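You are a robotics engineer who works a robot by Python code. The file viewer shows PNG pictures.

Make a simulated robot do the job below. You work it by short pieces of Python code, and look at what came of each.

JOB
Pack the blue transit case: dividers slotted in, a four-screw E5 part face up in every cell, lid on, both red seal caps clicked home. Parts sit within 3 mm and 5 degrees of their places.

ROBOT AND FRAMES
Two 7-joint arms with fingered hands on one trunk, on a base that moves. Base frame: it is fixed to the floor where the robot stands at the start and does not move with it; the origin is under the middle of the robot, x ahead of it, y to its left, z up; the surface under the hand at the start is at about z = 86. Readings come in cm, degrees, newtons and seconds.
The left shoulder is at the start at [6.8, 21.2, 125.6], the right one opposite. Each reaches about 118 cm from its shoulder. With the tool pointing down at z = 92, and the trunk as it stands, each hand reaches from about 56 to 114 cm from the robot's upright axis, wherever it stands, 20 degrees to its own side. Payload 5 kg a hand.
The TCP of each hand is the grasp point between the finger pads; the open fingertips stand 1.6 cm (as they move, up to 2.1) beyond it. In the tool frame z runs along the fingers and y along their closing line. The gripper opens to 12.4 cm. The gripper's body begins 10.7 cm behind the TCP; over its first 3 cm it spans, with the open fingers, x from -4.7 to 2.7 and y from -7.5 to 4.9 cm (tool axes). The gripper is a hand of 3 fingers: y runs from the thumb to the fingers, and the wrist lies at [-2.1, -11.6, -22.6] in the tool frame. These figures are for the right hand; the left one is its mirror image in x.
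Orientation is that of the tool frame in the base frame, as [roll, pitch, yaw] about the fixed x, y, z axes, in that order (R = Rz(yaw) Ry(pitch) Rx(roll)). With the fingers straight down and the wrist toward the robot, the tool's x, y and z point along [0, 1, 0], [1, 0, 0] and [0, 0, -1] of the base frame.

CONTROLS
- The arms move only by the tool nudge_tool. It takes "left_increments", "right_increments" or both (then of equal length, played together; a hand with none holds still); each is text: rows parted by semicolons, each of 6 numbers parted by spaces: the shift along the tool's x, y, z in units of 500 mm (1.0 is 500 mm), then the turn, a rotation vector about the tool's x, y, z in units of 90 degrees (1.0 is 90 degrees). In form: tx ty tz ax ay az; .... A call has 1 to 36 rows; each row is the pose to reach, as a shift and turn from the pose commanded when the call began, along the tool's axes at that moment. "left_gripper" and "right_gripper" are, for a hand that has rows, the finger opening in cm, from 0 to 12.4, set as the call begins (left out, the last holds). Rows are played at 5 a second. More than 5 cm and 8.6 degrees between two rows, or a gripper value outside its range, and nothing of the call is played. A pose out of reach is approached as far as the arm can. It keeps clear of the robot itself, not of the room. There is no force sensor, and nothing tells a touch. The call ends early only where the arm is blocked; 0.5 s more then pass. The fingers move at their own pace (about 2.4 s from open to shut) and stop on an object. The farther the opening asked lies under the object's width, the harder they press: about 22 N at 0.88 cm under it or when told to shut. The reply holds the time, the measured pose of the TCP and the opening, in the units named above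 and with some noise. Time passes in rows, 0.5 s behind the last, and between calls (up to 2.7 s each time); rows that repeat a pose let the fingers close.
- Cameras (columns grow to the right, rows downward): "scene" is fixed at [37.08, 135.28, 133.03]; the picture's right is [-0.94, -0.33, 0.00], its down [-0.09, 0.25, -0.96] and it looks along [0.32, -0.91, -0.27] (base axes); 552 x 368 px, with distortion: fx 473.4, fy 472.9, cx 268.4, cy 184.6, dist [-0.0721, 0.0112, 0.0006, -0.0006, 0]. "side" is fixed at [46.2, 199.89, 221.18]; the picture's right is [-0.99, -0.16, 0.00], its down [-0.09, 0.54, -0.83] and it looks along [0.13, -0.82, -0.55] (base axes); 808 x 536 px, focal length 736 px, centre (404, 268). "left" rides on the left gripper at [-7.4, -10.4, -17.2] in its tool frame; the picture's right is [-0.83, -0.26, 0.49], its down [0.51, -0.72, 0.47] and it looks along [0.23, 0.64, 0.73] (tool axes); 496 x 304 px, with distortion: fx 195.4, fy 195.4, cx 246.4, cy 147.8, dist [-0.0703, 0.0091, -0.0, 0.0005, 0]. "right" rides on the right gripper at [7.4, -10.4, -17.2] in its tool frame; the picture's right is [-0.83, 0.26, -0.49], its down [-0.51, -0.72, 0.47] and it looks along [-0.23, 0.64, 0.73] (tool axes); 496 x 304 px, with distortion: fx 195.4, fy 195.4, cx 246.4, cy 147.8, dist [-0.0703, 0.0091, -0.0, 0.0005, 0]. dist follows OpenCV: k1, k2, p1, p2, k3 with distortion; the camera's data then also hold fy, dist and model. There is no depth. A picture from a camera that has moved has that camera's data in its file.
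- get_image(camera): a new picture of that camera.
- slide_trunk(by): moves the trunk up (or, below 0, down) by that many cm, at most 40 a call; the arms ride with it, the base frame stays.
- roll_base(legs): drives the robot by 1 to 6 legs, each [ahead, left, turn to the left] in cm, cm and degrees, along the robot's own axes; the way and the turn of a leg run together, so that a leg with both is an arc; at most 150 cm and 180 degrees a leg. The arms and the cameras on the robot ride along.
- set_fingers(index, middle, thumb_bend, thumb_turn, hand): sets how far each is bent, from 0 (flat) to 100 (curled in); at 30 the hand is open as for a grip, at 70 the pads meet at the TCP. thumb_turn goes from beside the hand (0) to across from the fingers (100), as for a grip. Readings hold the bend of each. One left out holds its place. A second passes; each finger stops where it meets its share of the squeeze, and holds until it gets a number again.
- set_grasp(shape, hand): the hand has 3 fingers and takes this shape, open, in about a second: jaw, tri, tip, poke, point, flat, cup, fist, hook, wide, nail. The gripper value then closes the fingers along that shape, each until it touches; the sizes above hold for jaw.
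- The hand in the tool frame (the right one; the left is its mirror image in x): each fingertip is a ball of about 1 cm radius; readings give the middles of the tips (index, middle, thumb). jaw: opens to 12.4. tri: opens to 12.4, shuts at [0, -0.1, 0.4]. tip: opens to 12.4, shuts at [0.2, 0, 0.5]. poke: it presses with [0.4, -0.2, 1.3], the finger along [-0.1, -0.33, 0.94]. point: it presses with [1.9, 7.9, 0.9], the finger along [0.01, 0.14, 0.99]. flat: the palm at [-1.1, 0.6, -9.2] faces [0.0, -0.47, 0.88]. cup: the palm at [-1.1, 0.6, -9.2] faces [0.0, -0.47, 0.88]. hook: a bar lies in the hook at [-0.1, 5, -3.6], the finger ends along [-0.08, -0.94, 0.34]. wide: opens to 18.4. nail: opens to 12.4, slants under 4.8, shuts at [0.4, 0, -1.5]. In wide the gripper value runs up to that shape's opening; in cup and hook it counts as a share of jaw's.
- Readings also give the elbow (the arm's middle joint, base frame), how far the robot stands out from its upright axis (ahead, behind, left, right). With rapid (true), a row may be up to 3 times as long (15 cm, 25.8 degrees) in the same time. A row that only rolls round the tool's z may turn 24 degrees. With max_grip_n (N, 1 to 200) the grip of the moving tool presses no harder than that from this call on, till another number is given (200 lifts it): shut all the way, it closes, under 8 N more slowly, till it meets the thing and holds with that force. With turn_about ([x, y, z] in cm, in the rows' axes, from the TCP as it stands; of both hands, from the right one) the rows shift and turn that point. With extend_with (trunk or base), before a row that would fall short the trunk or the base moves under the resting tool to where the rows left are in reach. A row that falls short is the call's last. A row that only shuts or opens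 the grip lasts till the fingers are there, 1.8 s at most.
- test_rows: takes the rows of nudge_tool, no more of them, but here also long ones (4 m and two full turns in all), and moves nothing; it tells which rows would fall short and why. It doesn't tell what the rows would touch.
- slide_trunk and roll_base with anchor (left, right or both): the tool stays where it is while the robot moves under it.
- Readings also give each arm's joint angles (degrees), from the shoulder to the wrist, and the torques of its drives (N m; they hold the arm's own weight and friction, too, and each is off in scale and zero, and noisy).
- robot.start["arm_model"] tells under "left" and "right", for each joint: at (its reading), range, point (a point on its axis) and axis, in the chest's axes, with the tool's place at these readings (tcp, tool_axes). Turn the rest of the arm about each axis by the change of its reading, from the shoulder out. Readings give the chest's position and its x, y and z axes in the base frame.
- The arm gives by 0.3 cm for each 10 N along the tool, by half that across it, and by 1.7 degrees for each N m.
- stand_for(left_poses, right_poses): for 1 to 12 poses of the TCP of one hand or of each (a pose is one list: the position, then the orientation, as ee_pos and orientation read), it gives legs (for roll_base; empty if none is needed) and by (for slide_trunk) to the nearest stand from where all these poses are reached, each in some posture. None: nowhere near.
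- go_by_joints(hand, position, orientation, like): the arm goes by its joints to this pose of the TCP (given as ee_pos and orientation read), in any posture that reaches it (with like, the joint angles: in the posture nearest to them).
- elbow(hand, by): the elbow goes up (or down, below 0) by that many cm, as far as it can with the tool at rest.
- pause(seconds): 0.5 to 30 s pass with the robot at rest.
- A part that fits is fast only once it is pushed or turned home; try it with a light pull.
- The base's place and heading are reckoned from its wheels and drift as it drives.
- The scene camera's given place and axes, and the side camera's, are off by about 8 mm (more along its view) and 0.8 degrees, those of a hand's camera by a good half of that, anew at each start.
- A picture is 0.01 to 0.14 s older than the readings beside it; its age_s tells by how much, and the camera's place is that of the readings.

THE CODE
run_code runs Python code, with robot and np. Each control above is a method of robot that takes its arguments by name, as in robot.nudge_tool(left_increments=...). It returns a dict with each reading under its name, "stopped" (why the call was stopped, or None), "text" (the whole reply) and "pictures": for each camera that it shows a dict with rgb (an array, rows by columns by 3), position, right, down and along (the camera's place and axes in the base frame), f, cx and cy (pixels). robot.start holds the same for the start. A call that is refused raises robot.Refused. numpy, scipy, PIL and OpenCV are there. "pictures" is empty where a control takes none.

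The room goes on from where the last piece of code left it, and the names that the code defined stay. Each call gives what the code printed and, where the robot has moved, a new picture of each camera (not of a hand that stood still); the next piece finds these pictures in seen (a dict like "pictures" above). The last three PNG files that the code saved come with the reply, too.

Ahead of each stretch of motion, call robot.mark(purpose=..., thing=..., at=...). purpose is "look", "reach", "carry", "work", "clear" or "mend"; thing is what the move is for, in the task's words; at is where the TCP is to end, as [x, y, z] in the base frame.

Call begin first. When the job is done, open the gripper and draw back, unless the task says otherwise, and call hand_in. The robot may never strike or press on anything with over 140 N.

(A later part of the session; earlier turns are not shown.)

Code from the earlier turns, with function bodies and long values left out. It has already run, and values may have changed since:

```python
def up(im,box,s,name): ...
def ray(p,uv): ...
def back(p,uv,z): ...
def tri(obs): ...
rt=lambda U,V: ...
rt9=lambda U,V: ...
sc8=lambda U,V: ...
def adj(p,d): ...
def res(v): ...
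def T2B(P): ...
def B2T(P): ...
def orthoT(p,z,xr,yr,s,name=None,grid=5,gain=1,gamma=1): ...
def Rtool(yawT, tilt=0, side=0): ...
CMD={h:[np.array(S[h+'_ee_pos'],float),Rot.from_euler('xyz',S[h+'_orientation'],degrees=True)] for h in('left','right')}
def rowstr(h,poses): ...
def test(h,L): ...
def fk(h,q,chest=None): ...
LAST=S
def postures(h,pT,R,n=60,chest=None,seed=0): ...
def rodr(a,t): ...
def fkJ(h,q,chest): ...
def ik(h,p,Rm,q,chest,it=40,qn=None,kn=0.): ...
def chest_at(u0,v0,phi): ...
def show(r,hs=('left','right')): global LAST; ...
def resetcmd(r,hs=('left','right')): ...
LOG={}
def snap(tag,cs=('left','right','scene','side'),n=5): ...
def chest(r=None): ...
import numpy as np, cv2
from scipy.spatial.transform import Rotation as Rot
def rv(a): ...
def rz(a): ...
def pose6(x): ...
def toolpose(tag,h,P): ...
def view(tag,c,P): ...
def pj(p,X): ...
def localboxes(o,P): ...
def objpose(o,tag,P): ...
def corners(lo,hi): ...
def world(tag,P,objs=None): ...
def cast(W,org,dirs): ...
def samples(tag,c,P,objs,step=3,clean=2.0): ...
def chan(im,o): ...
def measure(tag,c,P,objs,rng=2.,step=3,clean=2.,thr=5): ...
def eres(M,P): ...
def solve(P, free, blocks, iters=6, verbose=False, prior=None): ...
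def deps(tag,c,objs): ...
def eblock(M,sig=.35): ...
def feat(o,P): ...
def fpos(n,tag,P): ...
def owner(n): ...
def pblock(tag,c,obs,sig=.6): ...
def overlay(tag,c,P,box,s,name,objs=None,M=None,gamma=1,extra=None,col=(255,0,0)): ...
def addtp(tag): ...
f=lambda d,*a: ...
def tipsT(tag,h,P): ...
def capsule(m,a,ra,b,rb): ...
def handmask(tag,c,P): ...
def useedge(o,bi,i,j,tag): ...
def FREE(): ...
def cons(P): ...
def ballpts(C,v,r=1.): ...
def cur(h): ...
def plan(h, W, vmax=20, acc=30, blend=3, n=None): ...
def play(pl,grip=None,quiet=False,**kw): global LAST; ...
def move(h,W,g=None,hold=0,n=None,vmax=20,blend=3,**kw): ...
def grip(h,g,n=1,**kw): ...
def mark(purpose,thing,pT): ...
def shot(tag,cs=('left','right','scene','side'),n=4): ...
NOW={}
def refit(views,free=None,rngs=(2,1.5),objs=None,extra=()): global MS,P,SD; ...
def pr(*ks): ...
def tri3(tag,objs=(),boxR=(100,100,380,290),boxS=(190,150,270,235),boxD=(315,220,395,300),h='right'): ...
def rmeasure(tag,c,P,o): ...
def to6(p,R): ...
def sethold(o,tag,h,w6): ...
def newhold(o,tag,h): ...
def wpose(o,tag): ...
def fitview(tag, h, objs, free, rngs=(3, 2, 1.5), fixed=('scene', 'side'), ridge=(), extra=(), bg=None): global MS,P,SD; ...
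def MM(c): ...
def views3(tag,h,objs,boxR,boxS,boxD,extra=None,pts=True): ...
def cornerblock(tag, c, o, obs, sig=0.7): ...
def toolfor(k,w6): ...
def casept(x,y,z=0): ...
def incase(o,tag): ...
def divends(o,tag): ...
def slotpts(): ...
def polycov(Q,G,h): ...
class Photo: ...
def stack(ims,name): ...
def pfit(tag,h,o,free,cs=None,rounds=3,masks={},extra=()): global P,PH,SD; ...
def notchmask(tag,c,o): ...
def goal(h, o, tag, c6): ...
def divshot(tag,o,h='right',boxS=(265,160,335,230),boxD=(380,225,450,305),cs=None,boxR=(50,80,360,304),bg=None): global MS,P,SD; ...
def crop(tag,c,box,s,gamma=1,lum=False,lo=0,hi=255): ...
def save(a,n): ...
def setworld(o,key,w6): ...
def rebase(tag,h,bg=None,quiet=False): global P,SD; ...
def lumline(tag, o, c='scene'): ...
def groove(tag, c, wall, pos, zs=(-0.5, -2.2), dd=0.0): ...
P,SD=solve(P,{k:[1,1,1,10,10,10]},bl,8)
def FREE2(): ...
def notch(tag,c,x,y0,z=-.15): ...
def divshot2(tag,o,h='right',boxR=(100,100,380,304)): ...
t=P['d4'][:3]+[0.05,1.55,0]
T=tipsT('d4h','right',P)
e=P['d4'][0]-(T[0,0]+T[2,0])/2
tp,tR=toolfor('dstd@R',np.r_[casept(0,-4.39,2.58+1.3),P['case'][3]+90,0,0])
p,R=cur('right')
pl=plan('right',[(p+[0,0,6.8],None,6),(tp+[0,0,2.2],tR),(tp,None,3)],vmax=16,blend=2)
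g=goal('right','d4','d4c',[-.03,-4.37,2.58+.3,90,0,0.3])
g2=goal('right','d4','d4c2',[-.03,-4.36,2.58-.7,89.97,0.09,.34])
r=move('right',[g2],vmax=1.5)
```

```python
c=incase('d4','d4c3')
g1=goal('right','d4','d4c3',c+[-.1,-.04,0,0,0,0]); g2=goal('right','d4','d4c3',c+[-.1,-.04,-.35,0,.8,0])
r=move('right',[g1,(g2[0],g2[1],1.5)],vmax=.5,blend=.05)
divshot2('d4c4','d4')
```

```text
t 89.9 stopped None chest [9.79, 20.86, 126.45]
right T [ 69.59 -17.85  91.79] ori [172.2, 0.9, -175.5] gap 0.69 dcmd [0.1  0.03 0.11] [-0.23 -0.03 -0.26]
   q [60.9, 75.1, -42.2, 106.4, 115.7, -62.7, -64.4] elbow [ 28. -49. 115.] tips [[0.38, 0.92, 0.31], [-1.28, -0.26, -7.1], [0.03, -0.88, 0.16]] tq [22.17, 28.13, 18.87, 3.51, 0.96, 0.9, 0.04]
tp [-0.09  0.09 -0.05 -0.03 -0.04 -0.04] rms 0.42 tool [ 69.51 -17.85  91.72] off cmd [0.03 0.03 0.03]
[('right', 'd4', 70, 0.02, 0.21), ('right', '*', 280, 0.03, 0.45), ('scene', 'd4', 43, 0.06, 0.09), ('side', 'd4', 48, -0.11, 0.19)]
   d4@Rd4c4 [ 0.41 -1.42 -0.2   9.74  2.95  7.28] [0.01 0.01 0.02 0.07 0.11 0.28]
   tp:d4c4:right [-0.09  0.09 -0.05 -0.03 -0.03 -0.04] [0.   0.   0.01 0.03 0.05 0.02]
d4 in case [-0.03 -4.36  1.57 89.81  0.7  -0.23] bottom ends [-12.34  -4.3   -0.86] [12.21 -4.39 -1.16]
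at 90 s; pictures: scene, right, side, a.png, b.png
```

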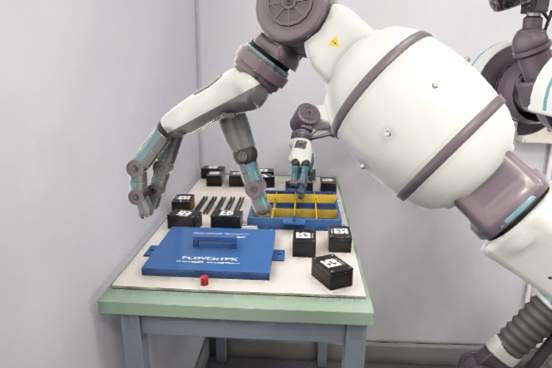

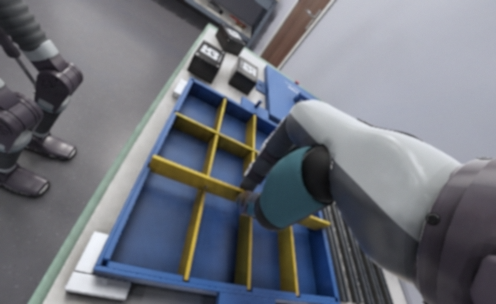

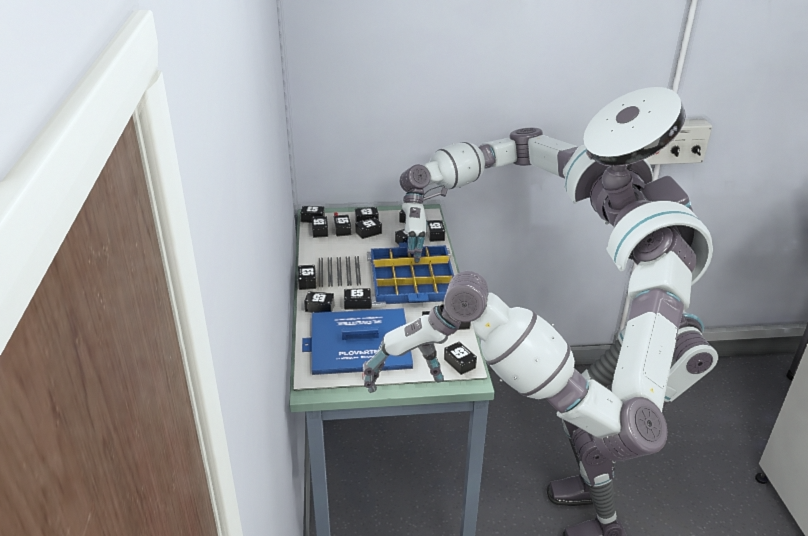

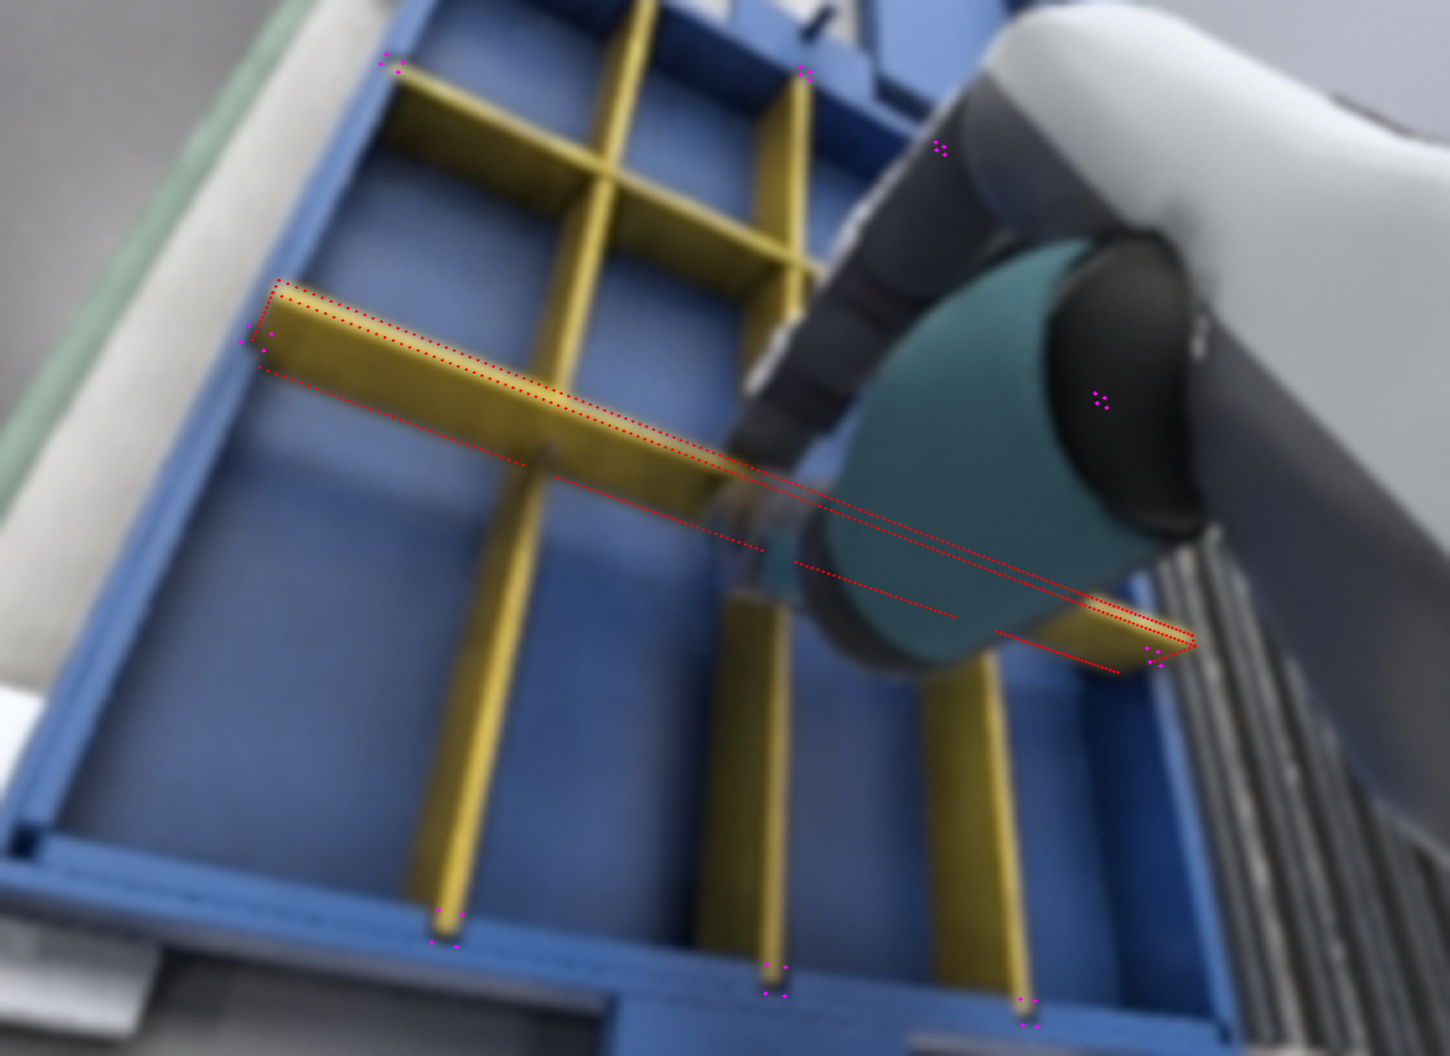

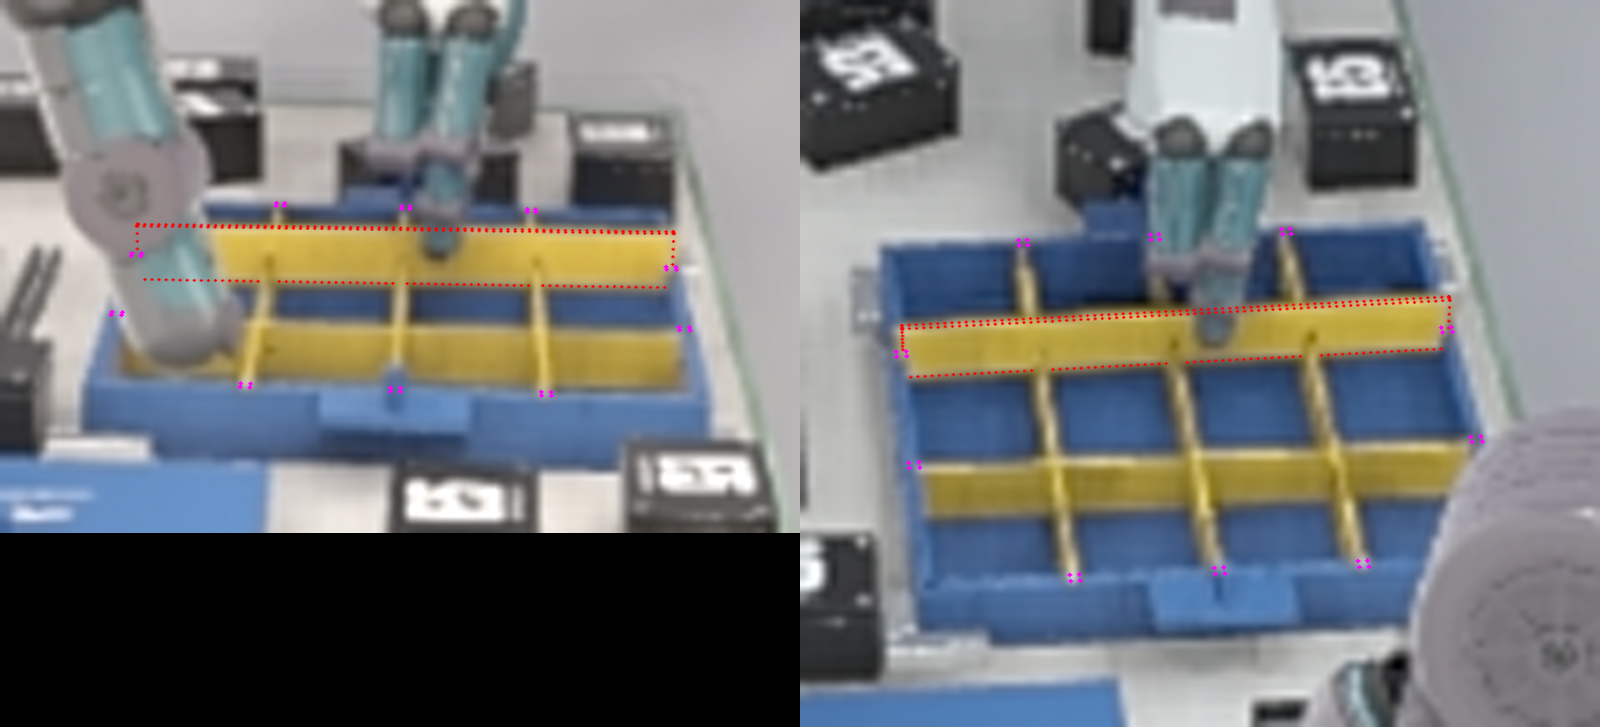

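```python
g=goal('right','d4','d4c4',[0,-4.37,-.15,89.85,0.3,0])
print(g[0], cur('right')[0])
mark('carry','divider',g[0])
move('right',[g],vmax=2)
shot('d4in')
```

```text
[ 69.52 -17.89  89.95] [ 69.48 -17.88  91.68]
t 91.4 stopped None chest [9.77, 20.87, 126.45]
right T [ 69.5  -17.94  89.84] ori [172.2, 0.9, -175.5] gap 0.69 dcmd [-0.01 -0.05 -0.11] [ 0.    0.37 -0.3 ]
   q [59.6, 74.5, -42.5, 105.7, 115.2, -61.8, -65.7] elbow [ 28. -49. 114.] tips [[0.38, 0.92, 0.31], [-1.28, -0.26, -7.1], [0.03, -0.88, 0.16]] tq [21.48, 28.75, 17.61, 4.07, 0.84, 0.74, -0.13]
at 91 s; pictures: scene, right, side
```

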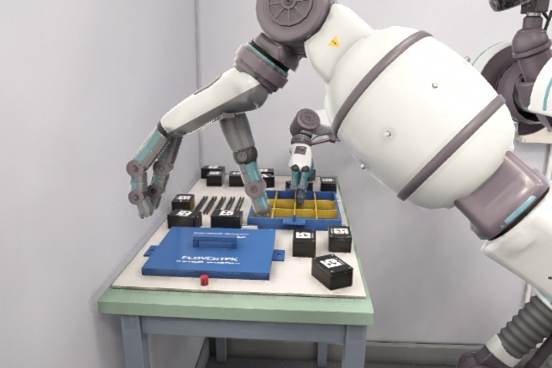

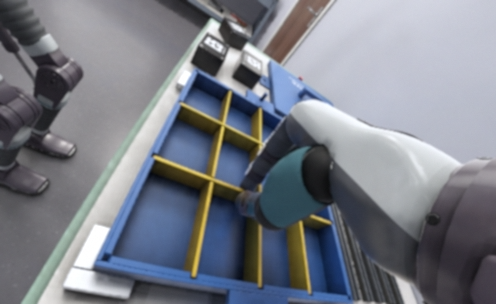

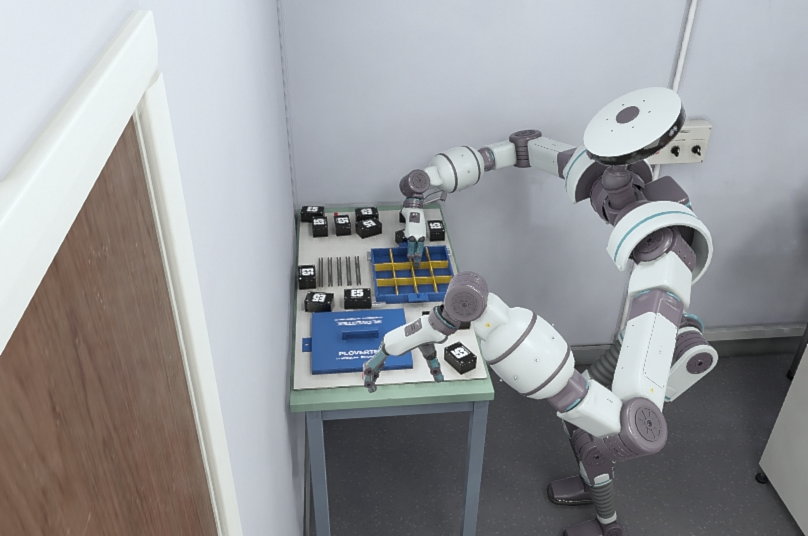

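```python
import inspect
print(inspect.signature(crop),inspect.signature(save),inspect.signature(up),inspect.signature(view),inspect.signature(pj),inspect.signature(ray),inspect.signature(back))
print(LOG['d4in'].keys(), LOG['d4in']['right'].keys())
rebase('d4in','right',bg=['case','d1','d3','d5','d2'])
print(incase('d4','d4in'))
from PIL import Image
im=Image.fromarray(np.clip(LOG['d4in']['right']['rgb'],0,255).astype(np.uint8))
im.crop((60,60,360,304)).resize((1200,976),Image.BICUBIC).save('a.png')
im=Image.fromarray(np.clip(LOG['d4in']['scene']['rgb'],0,255).astype(np.uint8))
im.crop((235,160,355,240)).resize((1200,800),Image.BICUBIC).save('b.png')
```

```text
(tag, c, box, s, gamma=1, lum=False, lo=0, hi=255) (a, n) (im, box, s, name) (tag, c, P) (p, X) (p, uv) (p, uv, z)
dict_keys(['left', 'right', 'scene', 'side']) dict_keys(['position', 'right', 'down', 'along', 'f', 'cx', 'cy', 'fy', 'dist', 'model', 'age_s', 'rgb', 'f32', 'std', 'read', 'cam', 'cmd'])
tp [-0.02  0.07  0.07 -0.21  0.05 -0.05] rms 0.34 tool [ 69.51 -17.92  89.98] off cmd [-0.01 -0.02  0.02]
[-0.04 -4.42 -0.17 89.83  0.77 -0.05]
at 91 s; pictures: a.png, b.png
```

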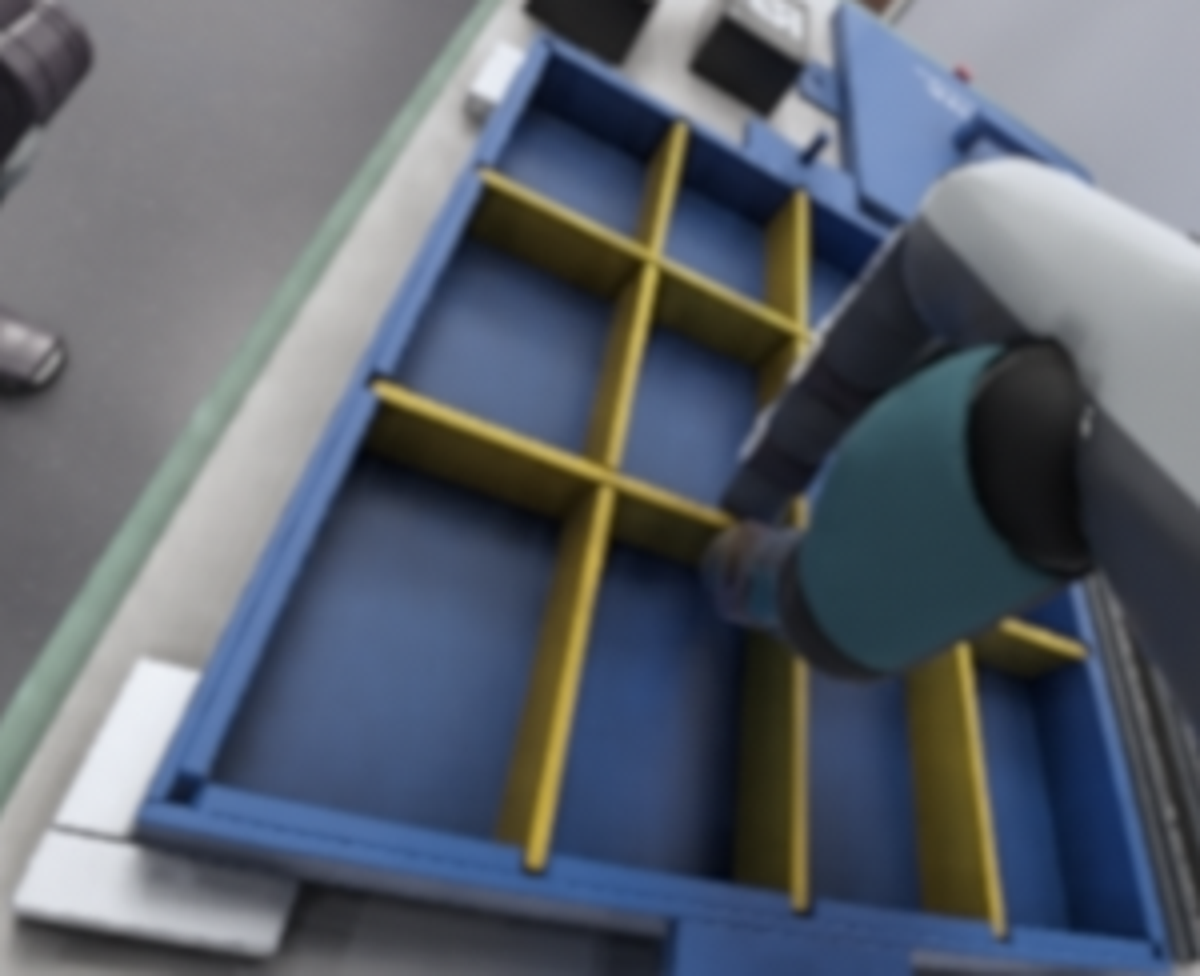

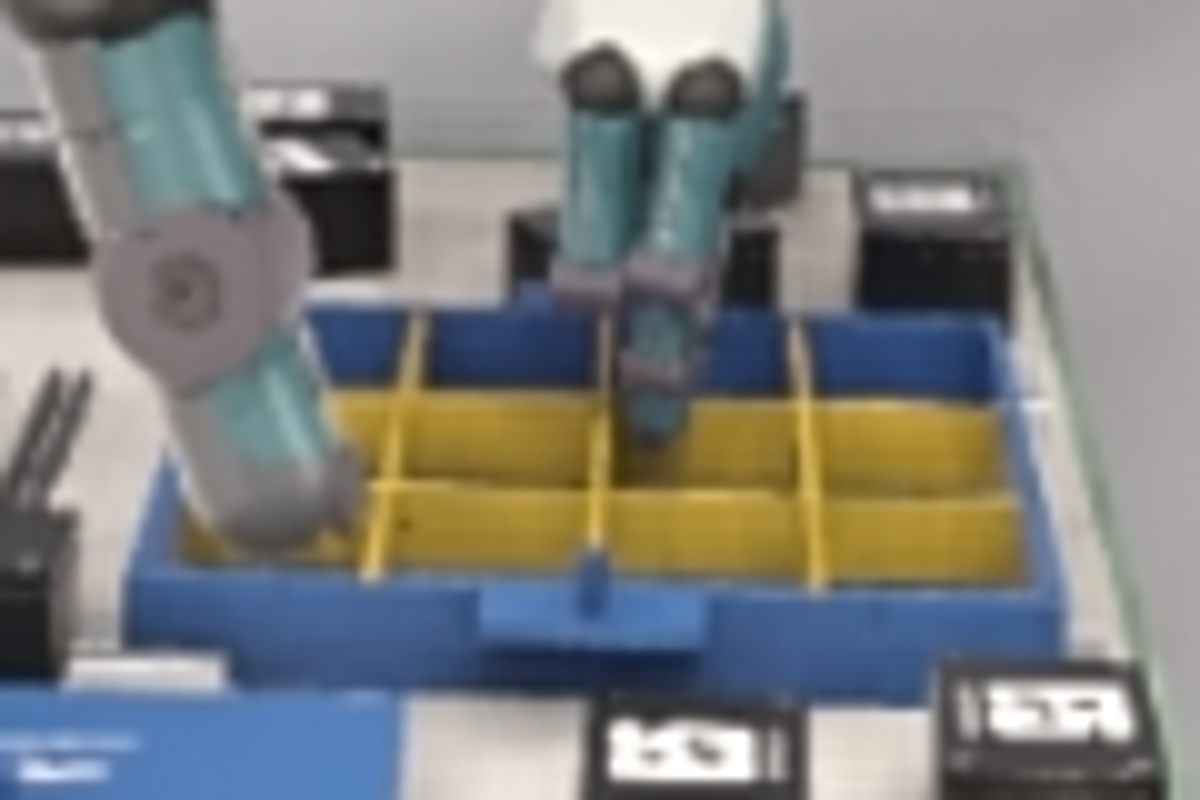

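```python
import cv2
def rect(c,hx,hy,yaw):
    a=np.radians(yaw); R=np.array([[np.cos(a),-np.sin(a)],[np.sin(a),np.cos(a)]])
    return np.array(c[:2])+np.array([[hx,hy],[-hx,hy],[-hx,-hy],[hx,-hy]])@R.T
S=11
def px(p): p=np.atleast_2d(p); return np.c_[(42-p[:,1])*S,(113-p[:,0])*S].round().astype(np.int32)
im=np.full((62*S,108*S,3),255,np.uint8)
cv2.polylines(im,[px(rect(P['mat'],25.9,47,P['mat'][3]))],True,(150,150,150),1)
cv2.polylines(im,[px(rect(P['case'],12.76,13.73,-.2))],True,(0,0,255),2)
cv2.polylines(im,[px(rect(P['case'],2.8,16.8,-.2))],True,(0,0,255),1)
cv2.polylines(im,[px(rect(P['lid'],12.7,13.7,90))],True,(0,0,255),2)
for s in(1,-1): cv2.circle(im,tuple(px(casept(0,s*15.43))[0].tolist()),4,(0,0,255),-1)
for k in('capL','capR'): cv2.circle(im,tuple(px(P[k])[0].tolist()),8,(255,0,0),-1)
cv2.line(im,(0,3*S),(2000,3*S),(0,0,0),2); cv2.line(im,(int(104.5*S),0),(int(104.5*S),2000),(0,0,0),2)
for i in range(1,15):
    p=P['P%d'%i]; cv2.polylines(im,[px(rect(p,2.62,3.94,p[3]))],True,(0,0,0),2)
    cv2.putText(im,str(i),tuple((px(p)[0]+[-10,6]).tolist()),0,.6,(0,0,0),2)
    if i in(2,7): continue
    for yaw,h,col in((p[3],2.62,(0,160,0)),(p[3]+90 if p[3]<45 else p[3]-90,3.94,(200,0,200))):
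        if yaw<-45: yaw+=180
        a=np.radians(yaw); y=np.array([np.cos(a),np.sin(a)]); x=np.array([-np.sin(a),np.cos(a)])
        for tx,s in((.9,1),(-1.6,1),(0,-1)):
            cv2.circle(im,tuple(px(p[:2]+x*tx+y*s*(h+1.6))[0].tolist()),S,col,1)
Image.fromarray(im).save('map.png')
print(chest()); 
r=ik('right',T2B(cur('right')[0]),cur('right')[1].as_matrix(),np.array(LAST['right_joint angles']),chest()); print(r)
print(fkJ('right',np.array(LAST['right_joint angles']),chest()))
```

```text
(array([  9.77,  20.87, 126.45]), array([[ 0.87,  0.23, -0.43],
       [-0.26,  0.97, -0.  ],
       [ 0.42,  0.11,  0.9 ]]))
(array([ 59.61,  74.5 , -42.46, 105.7 , 115.1 , -61.74, -65.99]), np.float64(0.0004846104284016195), array([[ 14.84,   8.98, 125.58],
       [ 17.02,   0.9 , 125.58],
       [ 22.69, -11.9 , 122.39],
       [ 39.12, -40.22, 114.5 ],
       [ 52.01, -33.65, 112.69],
       [ 74.66, -14.04, 110.75],
       [ 74.42, -10.16, 106.85]]))
(array([71.68,  0.36, 89.93]), array([[-1.  , -0.08,  0.  ],
       [-0.08,  0.99,  0.14],
       [-0.02,  0.14, -0.99]]), array([[ 14.84,   8.98, 125.58],
       [ 17.02,   0.9 , 125.58],
       [ 22.69, -11.9 , 122.39],
       [ 39.12, -40.22, 114.49],
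       [ 52.01, -33.65, 112.67],
       [ 74.65, -14.03, 110.7 ],
       [ 74.4 , -10.15, 106.81]]), array([[ 34.42,   7.42,  31.67, -35.6 , -12.63,  21.82,  -4.45],
       [  9.29, -59.02,   1.94,  36.66,  15.86,  11.71,   1.15],
       [ 52.63,  12.27,  48.52,  13.36,  12.78,   4.99,   1.43],
       [  5.21, -16.04,   7.89,   4.23,  15.08,   9.45,  -0.91],
       [-19.31,  -4.33, -17.83,  -2.94,  13.07, -12.19,  14.09],
       [  0.  , -11.13,  -4.44,  19.33,  -1.31, -12.73, -14.16]]))
at 91 s; pictures: map.png
```

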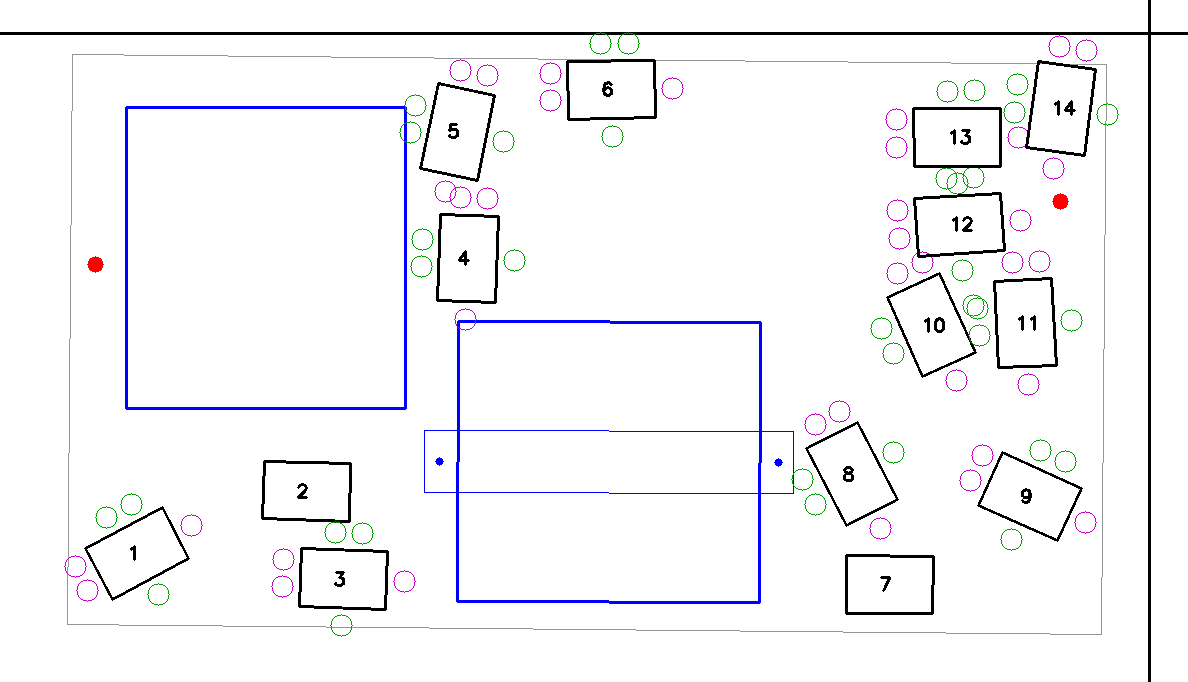

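```python
tag='d4in'
def pil(tag,c): return Image.fromarray(np.clip(LOG[tag][c]['rgb'],0,255).astype(np.uint8))
from PIL import ImageDraw
def annot(tag,c,box,s,pts=(),lines=(),name='a.png',gamma=1):
    a=LOG[tag][c]['f32'] if 'f32' in LOG[tag][c] else LOG[tag][c]['rgb']
    a=255*(np.clip(a,0,255)/255)**gamma
    im=Image.fromarray(a.astype(np.uint8)).crop(box).resize(((box[2]-box[0])*s,(box[3]-box[1])*s),Image.BICUBIC); d=ImageDraw.Draw(im); V=view(tag,c,P)
    tr=lambda X:(np.atleast_2d(pj(V,np.array(X,float)))[:,:2]+.5-box[:2])*s
    for p in pts:
        x,y=tr(p)[0]; d.ellipse((x-3,y-3,x+3,y+3),outline=(255,0,0))
    for a,b in lines:
        L=tr(np.linspace(a,b,12)); d.line([tuple(x) for x in L],fill=(255,0,0))
    if name: im.save(name)
    return im
print(view(tag,'scene',P))
cl=B2T(LOG[tag]['left']['position']); cr=B2T(LOG[tag]['right']['position']); print(cl,cr)
annot(tag,'scene',(100,0,380,240),4,pts=[cl,cr],lines=[([110,-62.5,86],[110,-62.5,140])],name='a.png')
annot(tag,'side',(270,120,520,400),4,pts=[cl,cr],lines=[([110,-62.5,86],[110,-62.5,140])],name='b.png')
```

```text
{'position': array([ 70.09, 121.13, 132.98]), 'right': array([-1.  , -0.07,  0.01]), 'down': array([-0.02,  0.27, -0.96]), 'along': array([ 0.06, -0.96, -0.27]), 'f': 473.4, 'cx': 268.4, 'cy': 184.6, 'fy': 472.9, 'dist': array([-0.07,  0.01,  0.  , -0.  ,  0.  ]), 'model': 'radial', 'age_s': 0.067, 'rgb': array([[[219, 215, 217],
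        [218, 214, 216],
        [218, 214, 216],
        ...,
        [151, 146, 146],
        [227, 222, 223],
        [230, 226, 227]],

       [[219, 214, 216],
        [219, 215, 217],
        [218, 214, 216],
        ...,
        [160, 155, 155],
        [230, 225, 226],
        [230, 225, 227]],

       [[218, 214, 216],
        [218, 214, 216],
        [218, 214, 216],
        ...,
        [175, 169, 170],
        [231, 226, 227],
        [230, 225, 227]],

       ...,

       [[182, 178, 179],
        [182, 178, 180],
        [182, 178, 180],
        ...,
        [ 89,  87,  86],
        [ 99,  98,  95],
        [106, 105, 101]],

       [[182, 177, 180],
        [182, 177, 180],
        [181, 176, 179],
        ...,
        [ 82,  80,  78],
        [ 91,  90,  87],
        [102, 101,  97]],

       [[182, 177, 180],
        [181, 176, 179],
        [180, 176, 179],
        ...,
        [ 79,  78,  75],
        [ 83,  82,  79],
        [ 94,  92,  90]]], shape=(368, 552, 3), dtype=uint8), 'f32': array([[[219.25, 215.  , 217.  ],
        [218.  , 213.75, 215.75],
        [218.  , 214.25, 216.  ],
        ...,
        [151.25, 145.75, 146.  ],
        [226.75, 222.  , 222.75],
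        [229.75, 225.5 , 226.5 ]],

       [[218.5 , 214.25, 216.  ],
        [218.75, 214.75, 216.5 ],
        [217.75, 214.  , 215.75],
        ...,
        [159.5 , 154.5 , 155.  ],
        [229.75, 225.  , 226.  ],
        [230.25, 225.25, 226.5 ]],

       [[218.25, 214.25, 216.  ],
        [218.25, 214.  , 216.  ],
        [218.  , 213.5 , 215.5 ],
        ...,
        [174.5 , 169.  , 170.25],
        [231.  , 226.25, 227.25],
        [230.  , 225.  , 226.75]],

       ...,

       [[181.75, 177.5 , 179.25],
        [181.5 , 177.75, 179.5 ],
        [181.75, 177.5 , 180.  ],
        ...,
        [ 88.5 ,  87.25,  85.5 ],
        [ 99.  ,  97.5 ,  94.75],
        [106.  , 104.5 , 100.5 ]],

       [[181.5 , 177.25, 179.5 ],
        [181.75, 177.25, 180.  ],
        [180.5 , 176.  , 179.  ],
        ...,
        [ 81.75,  80.25,  78.25],
        [ 91.25,  90.  ,  87.25],
        [101.75, 100.5 ,  97.25]],

       [[181.75, 177.  , 179.75],
        [181.  , 176.25, 179.25],
        [180.25, 175.75, 178.5 ],
        ...,
        [ 79.  ,  77.75,  75.  ],
        [ 82.5 ,  81.75,  79.25],
        [ 94.  ,  92.25,  90.  ]]], shape=(368, 552, 3), dtype=float32), 'std': np.float32(0.62976724), 'read': {'stopped': None, 'time': 91.4, 'left_ee_pos': [62.81, 83.14, 114.45], 'left_orientation': [-179.9, 0.1, 105.1], 'left_finger_gap': 12.36, 'left_shape': 'jaw', 'left_bend': [30.0, 30.0, 30.0, 97.0], 'left_fingertips': [[-0.88, 7.07, 0.45], [1.54, 7.09, 0.53], [0.05, -7.2, 0.28]], 'left_joint angles': [72.2, 58.8, -15.3, 105.3, 59.2, -94.1, 21.0], 'left_joint torques': [27.33, 20.96, 15.76, 7.32, -0.06, 1.78, 0.15], 'left_elbow': [16.28, 85.97, 110.66], 'right_ee_pos': [71.78, 0.28, 89.84], 'right_orientation': [172.2, 0.9, -175.5], 'right_finger_gap': 0.69, 'right_shape': 'tip',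 'right_bend': [70.0, 100.0, 68.0, 100.0], 'right_fingertips': [[0.38, 0.92, 0.31], [-1.28, -0.26, -7.1], [0.03, -0.88, 0.16]], 'right_joint angles': [59.6, 74.5, -42.5, 105.7, 115.2, -61.8, -65.7], 'right_joint torques': [21.48, 28.75, 17.61, 4.07, 0.84, 0.74, -0.13], 'right_elbow': [39.13, -40.33, 114.43], "right joints allow a turn about the tool's z of": [200.0, -140.0], 'trunk travel left (down, up)': [-44.9, 11.4], 'robot x, y, heading': [4.73, 19.45, 15.0], 'stands out': [81.9, 26.0, 70.9, 75.2], 'chest position': [9.77, 20.87, 126.45], 'chest axes': [[0.8694, 0.2346, -0.4349], [-0.2605, 0.9655, -0.0001], [0.4199, 0.1134, 0.9005]]}, 'cam': 'scene', 'cmd': {'left': (array([ 62.77,  83.32, 114.41]), array([[-0.26,  0.97, -0.  ],
       [ 0.97,  0.26, -0.  ],
       [-0.  , -0.  , -1.  ]])), 'right': (array([71.78,  0.33, 89.95]), array([[-1.  , -0.09,  0.01],
       [-0.08,  0.99,  0.14],
       [-0.02,  0.14, -0.99]]))}, 'R': array([[-1.  , -0.07,  0.01],
       [-0.02,  0.27, -0.96],
       [ 0.06, -0.96, -0.27]])}
[ 71.42  57.29 131.66] [ 59.84 -29.07 105.4 ]
at 91 s; pictures: a.png, b.png
```

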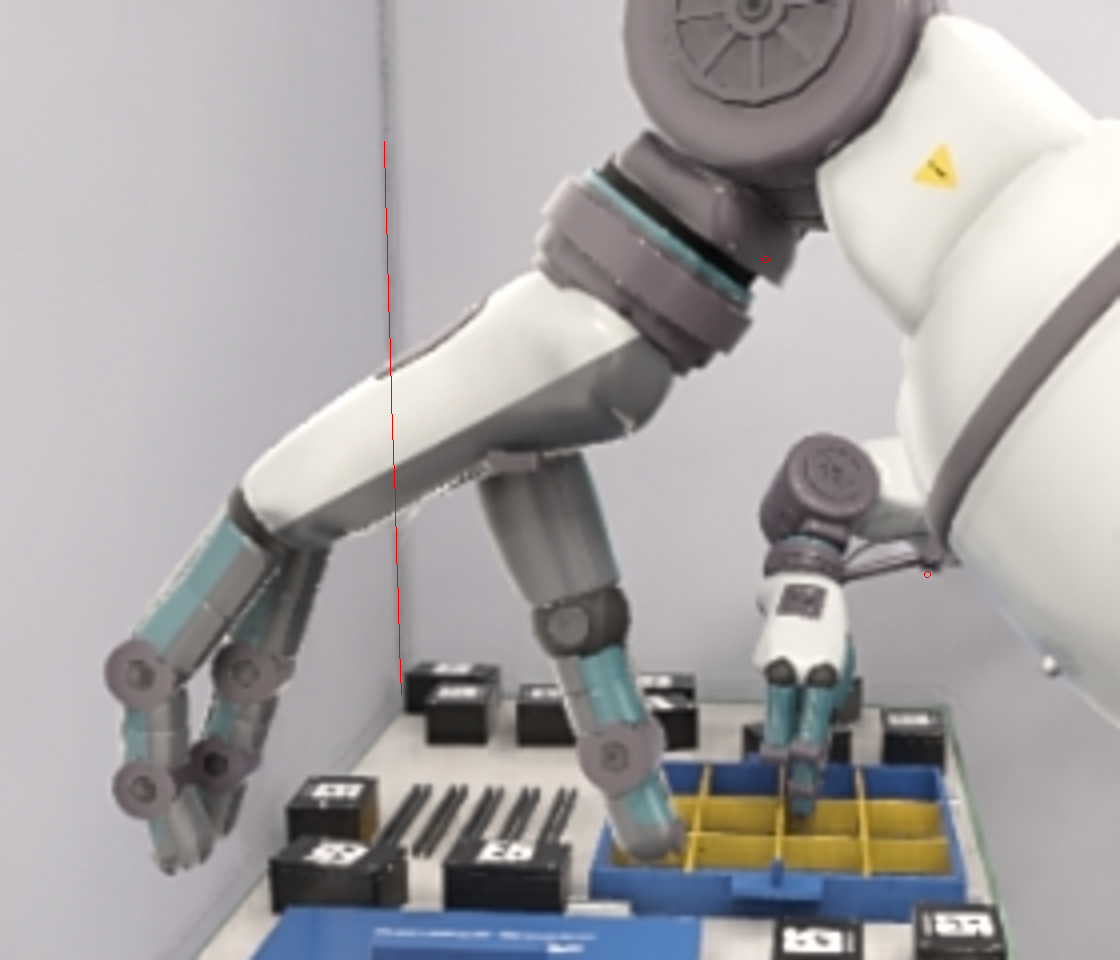

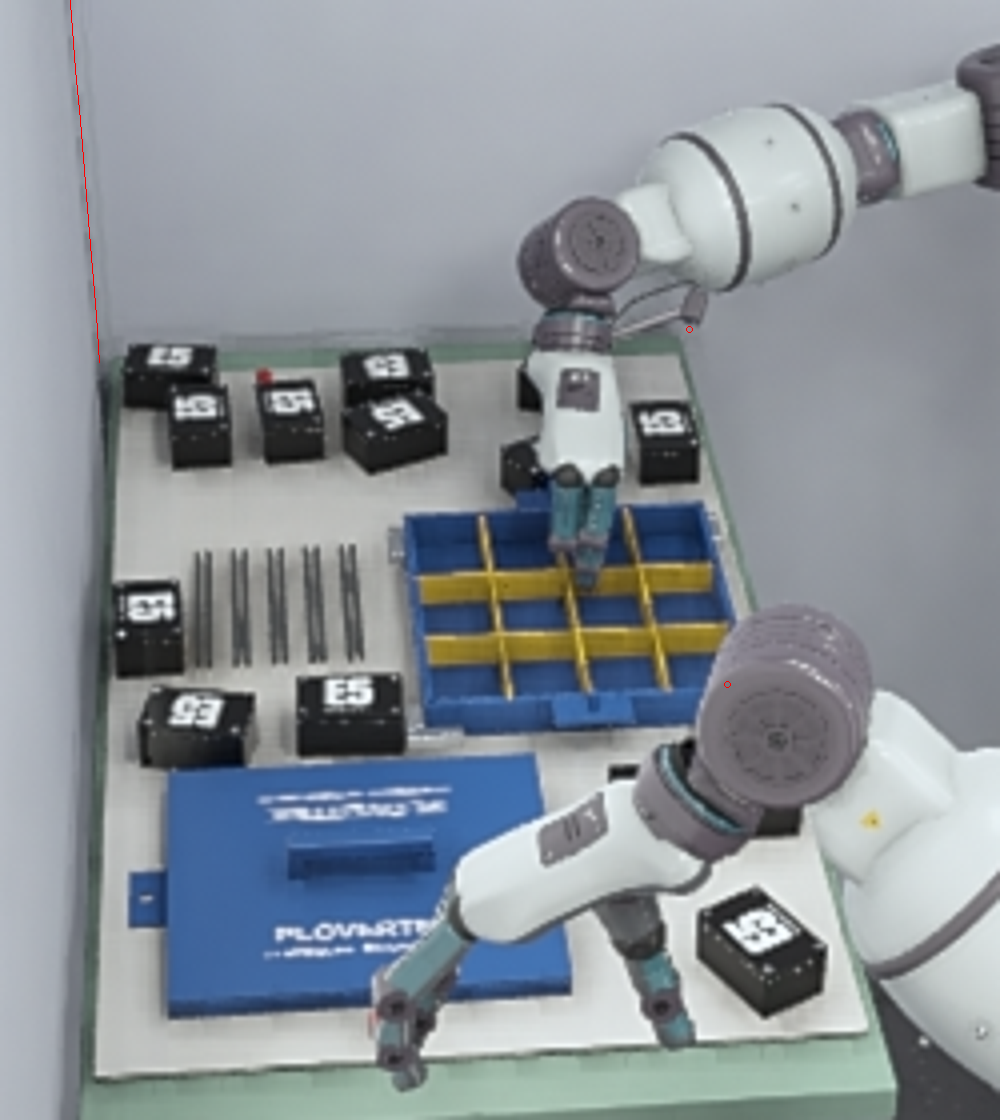

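```python
CX=[-9.165,-3.055,3.055,9.165]
def cellp(i,j,z=0): return casept(CX[i],8.78*j,z)
def pp(o,z=91.4): return np.r_[P[o][:2],z]
seq=[('P12',Rtool(3.7),(2,-1),Rtool(0)),('P10',Rtool(24.3),(3,-1),Rtool(90)),('P11',Rtool(2.9),(1,-1),Rtool(90)),('P8',Rtool(27.5),(0,-1),Rtool(90)),
('P13',Rtool(0),(2,1),Rtool(0)),('P6',Rtool(91,0,-10),(3,1),Rtool(90,0,-10)),('P14',Rtool(-98,0,13),(3,0),Rtool(0,0,13)),('P3',Rtool(88),(0,1),Rtool(90)),('P1',Rtool(118),(1,1),Rtool(90)),
('P9',Rtool(-24.4),(1,0),Rtool(0)),('P4',Rtool(88),(2,0),Rtool(0)),('P5',Rtool(78),(0,0),Rtool(0))]
print(B2T(Rtool(91,0,-10).as_matrix()[:,2]),B2T(Rtool(-98,0,13).as_matrix()[:,2]))
from scipy.spatial.transform import Slerp
def simpath(poses,q=None,h='right',kn=0.0,qn=None,verbose=True):
    q=np.array(LAST[h+'_joint angles']) if q is None else q; ch=chest(); p0,R0=cur(h); out=[]
    for name,p1,R1 in poses:
        sl=Slerp([0,1],Rot.concatenate([R0,R1])); ev=0; emin=99
        for t in np.linspace(0,1,15)[1:]:
            q,e,pts=ik(h,T2B(p0+(p1-p0)*t),sl(t).as_matrix(),q,ch,it=15,qn=qn,kn=kn); ev=max(ev,e); emin=min(emin,B2T(pts[3])[1])
        if verbose: print(name,q.round(0),'err',round(ev,2),'elbow',B2T(pts[3]).round(0),'min v',round(emin),'wrist',B2T(pts[5]).round(0))
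        p0,R0=p1,R1; out.append(q)
    return out
L=[]
for o,R,c,R2 in seq: L+=[(o,pp(o),R),(str(c),cellp(*c,2),R2)]
_=simpath(L)
pl=plan('right',[(cur('right')[0]+[0,0,4],None)]); print(pl[0],len(pl))
```

```text
[ 0.17  0.   -0.98] [ 0.22 -0.03 -0.97]
P12 [ 78.  64. -48.  71.  75. -55.  -4.] err 0.0 elbow [ 37. -45. 113.] min v -49 wrist [ 81. -48. 114.]
(2, -1) [ 66.  79. -50. 121.  51. -59.  48.] err 0.0 elbow [ 26. -50. 118.] min v -50 wrist [ 62. -24. 115.]
P10 [ 71.  75. -48.  82.  95. -53. -26.] err 0.0 elbow [ 30. -49. 117.] min v -50 wrist [ 74. -49. 114.]
(3, -1) [ 78.  60. -49.  84. 107. -84. -73.] err 0.0 elbow [ 39. -43. 111.] min v -49 wrist [ 82. -34. 115.]
P11 [ 71.  77. -49.  78.  85. -49.  -6.] err 0.0 elbow [ 28. -49. 118.] min v -49 wrist [ 72. -54. 114.]
(1, -1) [ 68.  75. -47. 104. 113. -74. -71.] err 0.0 elbow [ 29. -49. 116.] min v -50 wrist [ 70. -34. 115.]
P8 [ 60.  93. -50. 108.  98. -38. -17.] err 0.0 elbow [ 19. -51. 127.] min v -51 wrist [ 61. -43. 114.]
(0, -1) [ 64.  84. -48. 112. 117. -67. -72.] err 0.0 elbow [ 24. -51. 121.] min v -51 wrist [ 64. -34. 115.]
P13 [ 89.  54. -53.  54.  72. -55.  -6.] err 0.0 elbow [ 45. -40. 114.] min v -51 wrist [ 89. -47. 114.]
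(2, 1) [ 76.  61. -59. 127.  40. -79.  62.] err 0.0 elbow [ 38. -43. 110.] min v -46 wrist [ 63.  -7. 115.]
P6 [100.  29. -60.  35. 101. -82. -95.] err 0.01 elbow [ 59. -24. 115.] min v -44 wrist [103. -25. 114.]
(3, 1) [ 83.  57. -60. 101.  98. -65. -58.] err 0.01 elbow [ 42. -42. 112.] min v -42 wrist [ 78. -16. 115.]
P14 [ 126.   43. -140.   47.   84.  -61. -172.] err 25.8 elbow [ 53. -34. 129.] min v -41 wrist [ 94. -42. 113.]
(3, 0) [ 152.   72. -147.  109.   89.  -24. -172.] err 54.78 elbow [ 32. -48. 133.] min v -48 wrist [ 68. -30. 115.]
P3 [ 124.   54. -116.  128.   95.  -36.  -22.] err 62.72 elbow [ 48. -40. 128.] min v -49 wrist [ 62.  -1. 114.]
(0, 1) [ 124.   71. -114.  123.  113.  -48.  -52.] err 0.0 elbow [ 35. -48. 127.] min v -48 wrist [ 64. -16. 115.]
P1 [ 118.   26. -107.  109.  116.  -46.  -50.] err 0.0 elbow [ 61. -21. 126.] min v -47 wrist [ 70.  20. 114.]
(1, 1) [ 122.   66. -112.  114.  117.  -49.  -57.] err 0.0 elbow [ 39. -46. 127.] min v -46 wrist [ 70. -16. 115.]
P9 [ 128.   99. -115.  106.   59.  -49.   44.] err 0.0 elbow [ 13. -51. 123.] min v -51 wrist [ 56. -49. 114.]
(1, 0) [ 125.   78. -117.  134.   43.  -59.   72.] err 0.0 elbow [ 30. -49. 126.] min v -51 wrist [ 56. -15. 115.]
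P4 [ 115.   44. -104.   78.  128.  -57.  -68.] err 0.01 elbow [ 54. -34. 124.] min v -49 wrist [ 91. -12. 114.]
(2, 0) [ 133.   70. -126.  125.   46.  -54.   73.] err 0.01 elbow [ 36. -47. 129.] min v -47 wrist [ 63. -15. 115.]
P5 [ 113.   31. -102.   54.  131.  -60.  -68.] err 0.01 elbow [ 60. -25. 123.] min v -47 wrist [101. -11. 114.]
(0, 0) [ 140.   82. -135.  141.   39.  -60.   75.] err 0.01 elbow [ 26. -50. 127.] min v -50 wrist [ 50. -15. 115.]
(array([71.78,  0.33, 90.71]), Rotation.from_matrix(array([[-1.  , -0.09,  0.01],
                            [-0.08,  0.99,  0.14],
                            [-0.02,  0.14, -0.99]]))) 4
at 91 s; pictures: none, as the robot has not moved
```

```python
L=[('P12',pp('P12'),Rtool(3.7)),('c',cellp(2,1,2),Rtool(0)),('P14',pp('P14')+[-1,0,0],Rtool(-98,0,13)),('c',cellp(3,0,2),Rtool(0,0,13))]
_=simpath(L)
test('right',[(cur('right')[0]+[0,0,5],cur('right')[1])]+[(p,R) for n,p,R in L])
```

```text
P12 [ 78.  64. -48.  71.  75. -55.  -4.] err 0.0 elbow [ 37. -45. 113.] min v -49 wrist [ 81. -48. 114.]
c [ 72.  59. -54. 127.  39. -81.  60.] err 0.0 elbow [ 38. -43. 108.] min v -47 wrist [ 63.  -7. 115.]
P14 [ 93.  39. -45.  36.  19. -80.  95.] err 0.01 elbow [ 54. -31. 113.] min v -45 wrist [ 97. -42. 113.]
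c [ 66.  67. -45. 114.  56. -59.  48.] err 0.01 elbow [ 33. -46. 111.] min v -46 wrist [ 69. -21. 114.]
every row is in reach
right fingertips at the last pose, as now bent (base frame): [[81.7, 8.1, 91.7], [81.4, 4.6, 98.7], [80.0, 7.3, 91.9]]
at 91 s; pictures: scene, side
```

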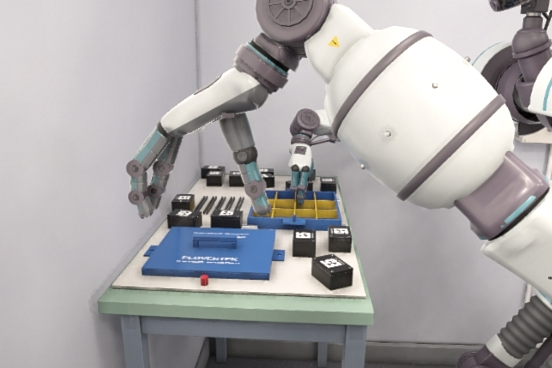

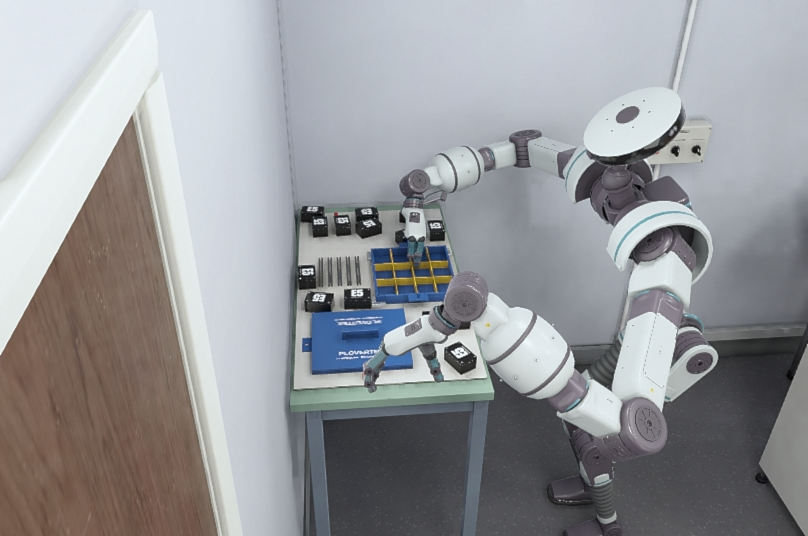

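```python
def go(h,W,g=None,pre=0,post=0,vmax=25,blend=3,acc=30,n=None,**kw):
    pl=plan(h,W,vmax=vmax,acc=acc,blend=blend,n=n)
    pl=[(np.array(CMD[h][0]),CMD[h][1])]*pre+list(pl)+[pl[-1]]*post
    print('rows',len(pl))
    return play({h:pl},None if g is None else {h:g},**kw)
setworld('d4','d4in',np.r_[casept(0,-4.39,-.03),P['case'][3]+90,0,0])
p0,R0=cur('right')
mark('clear','divider',p0+[0,0,5])
go('right',[(p0+[0,0,5],R0)],g=1.0,pre=2,vmax=10)
```

```text
rows 7
t 93.3 stopped None chest [9.78, 20.86, 126.45]
right T [ 69.7  -17.97  94.84] ori [172.1, 1.3, -175.3] gap 0.98 dcmd [ 0.19 -0.07 -0.11] [ 0.03 -0.04 -0.1 ]
   q [62.2, 75.7, -40.1, 107.3, 116.2, -64.9, -62.6] elbow [ 28. -49. 116.] tips [[0.35, 1.37, 0.58], [-1.31, -0.41, -5.99], [-0.02, -1.51, 0.26]] tq [22.34, 28.09, 19.24, 3.47, 1.15, 0.86, -0.02]
at 93 s; pictures: scene, right, side
```

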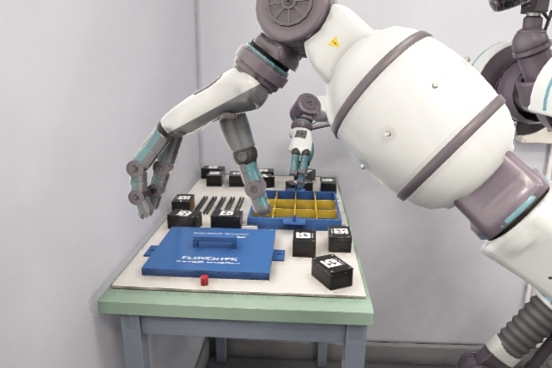

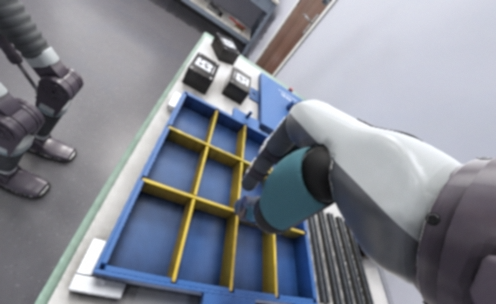

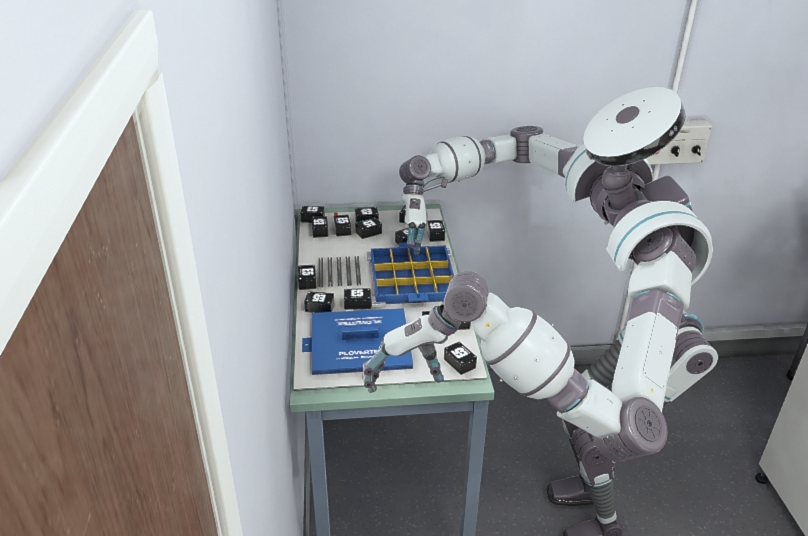

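```python
hov=np.r_[P['P12'][:2],94.2]
mark('reach','E5 part',hov-[0,0,2.8])
r=robot.set_grasp(shape='jaw',hand='right'); show(r,('right',))
go('right',[(hov+[0,0,1.2],Rtool(3.7)),(hov,Rtool(3.7))],g=6.1,vmax=25,blend=2)
shot('P12h')
```

```text
t 94.2 stopped None chest [9.77, 20.86, 126.45]
right T [ 69.69 -17.99  94.87] ori [172.1, 1.3, -175.3] gap 11.42 dcmd [ 0.17 -0.1  -0.08] [ 0.03 -0.04 -0.1 ]
   q [62.2, 75.7, -40.1, 107.3, 116.3, -65.0, -62.6] elbow [ 28. -49. 116.] tips [[0.76, 6.91, 0.46], [-1.59, 6.38, 0.48], [0.02, -7.08, 0.25]] tq [22.13, 27.41, 19.37, 3.36, 1.19, 0.97, 0.13]
rows 14
Traceback (most recent call last):
  File "code62", line 4, in <module>
    go('right',[(hov+[0,0,1.2],Rtool(3.7)),(hov,Rtool(3.7))],g=6.1,vmax=25,blend=2)
    ~~^^^^^^^^^^^^^^^^^^^^^^^^^^^^^^^^^^^^^^^^^^^^^^^^^^^^^^^^^^^^^^^^^^^^^^^^^^^^^
  File "code61", line 5, in go
    return play({h:pl},None if g is None else {h:g},**kw)
Refused: row 5 steps farther than a row can; nothing moved
at 94 s; pictures: scene, right, side
```

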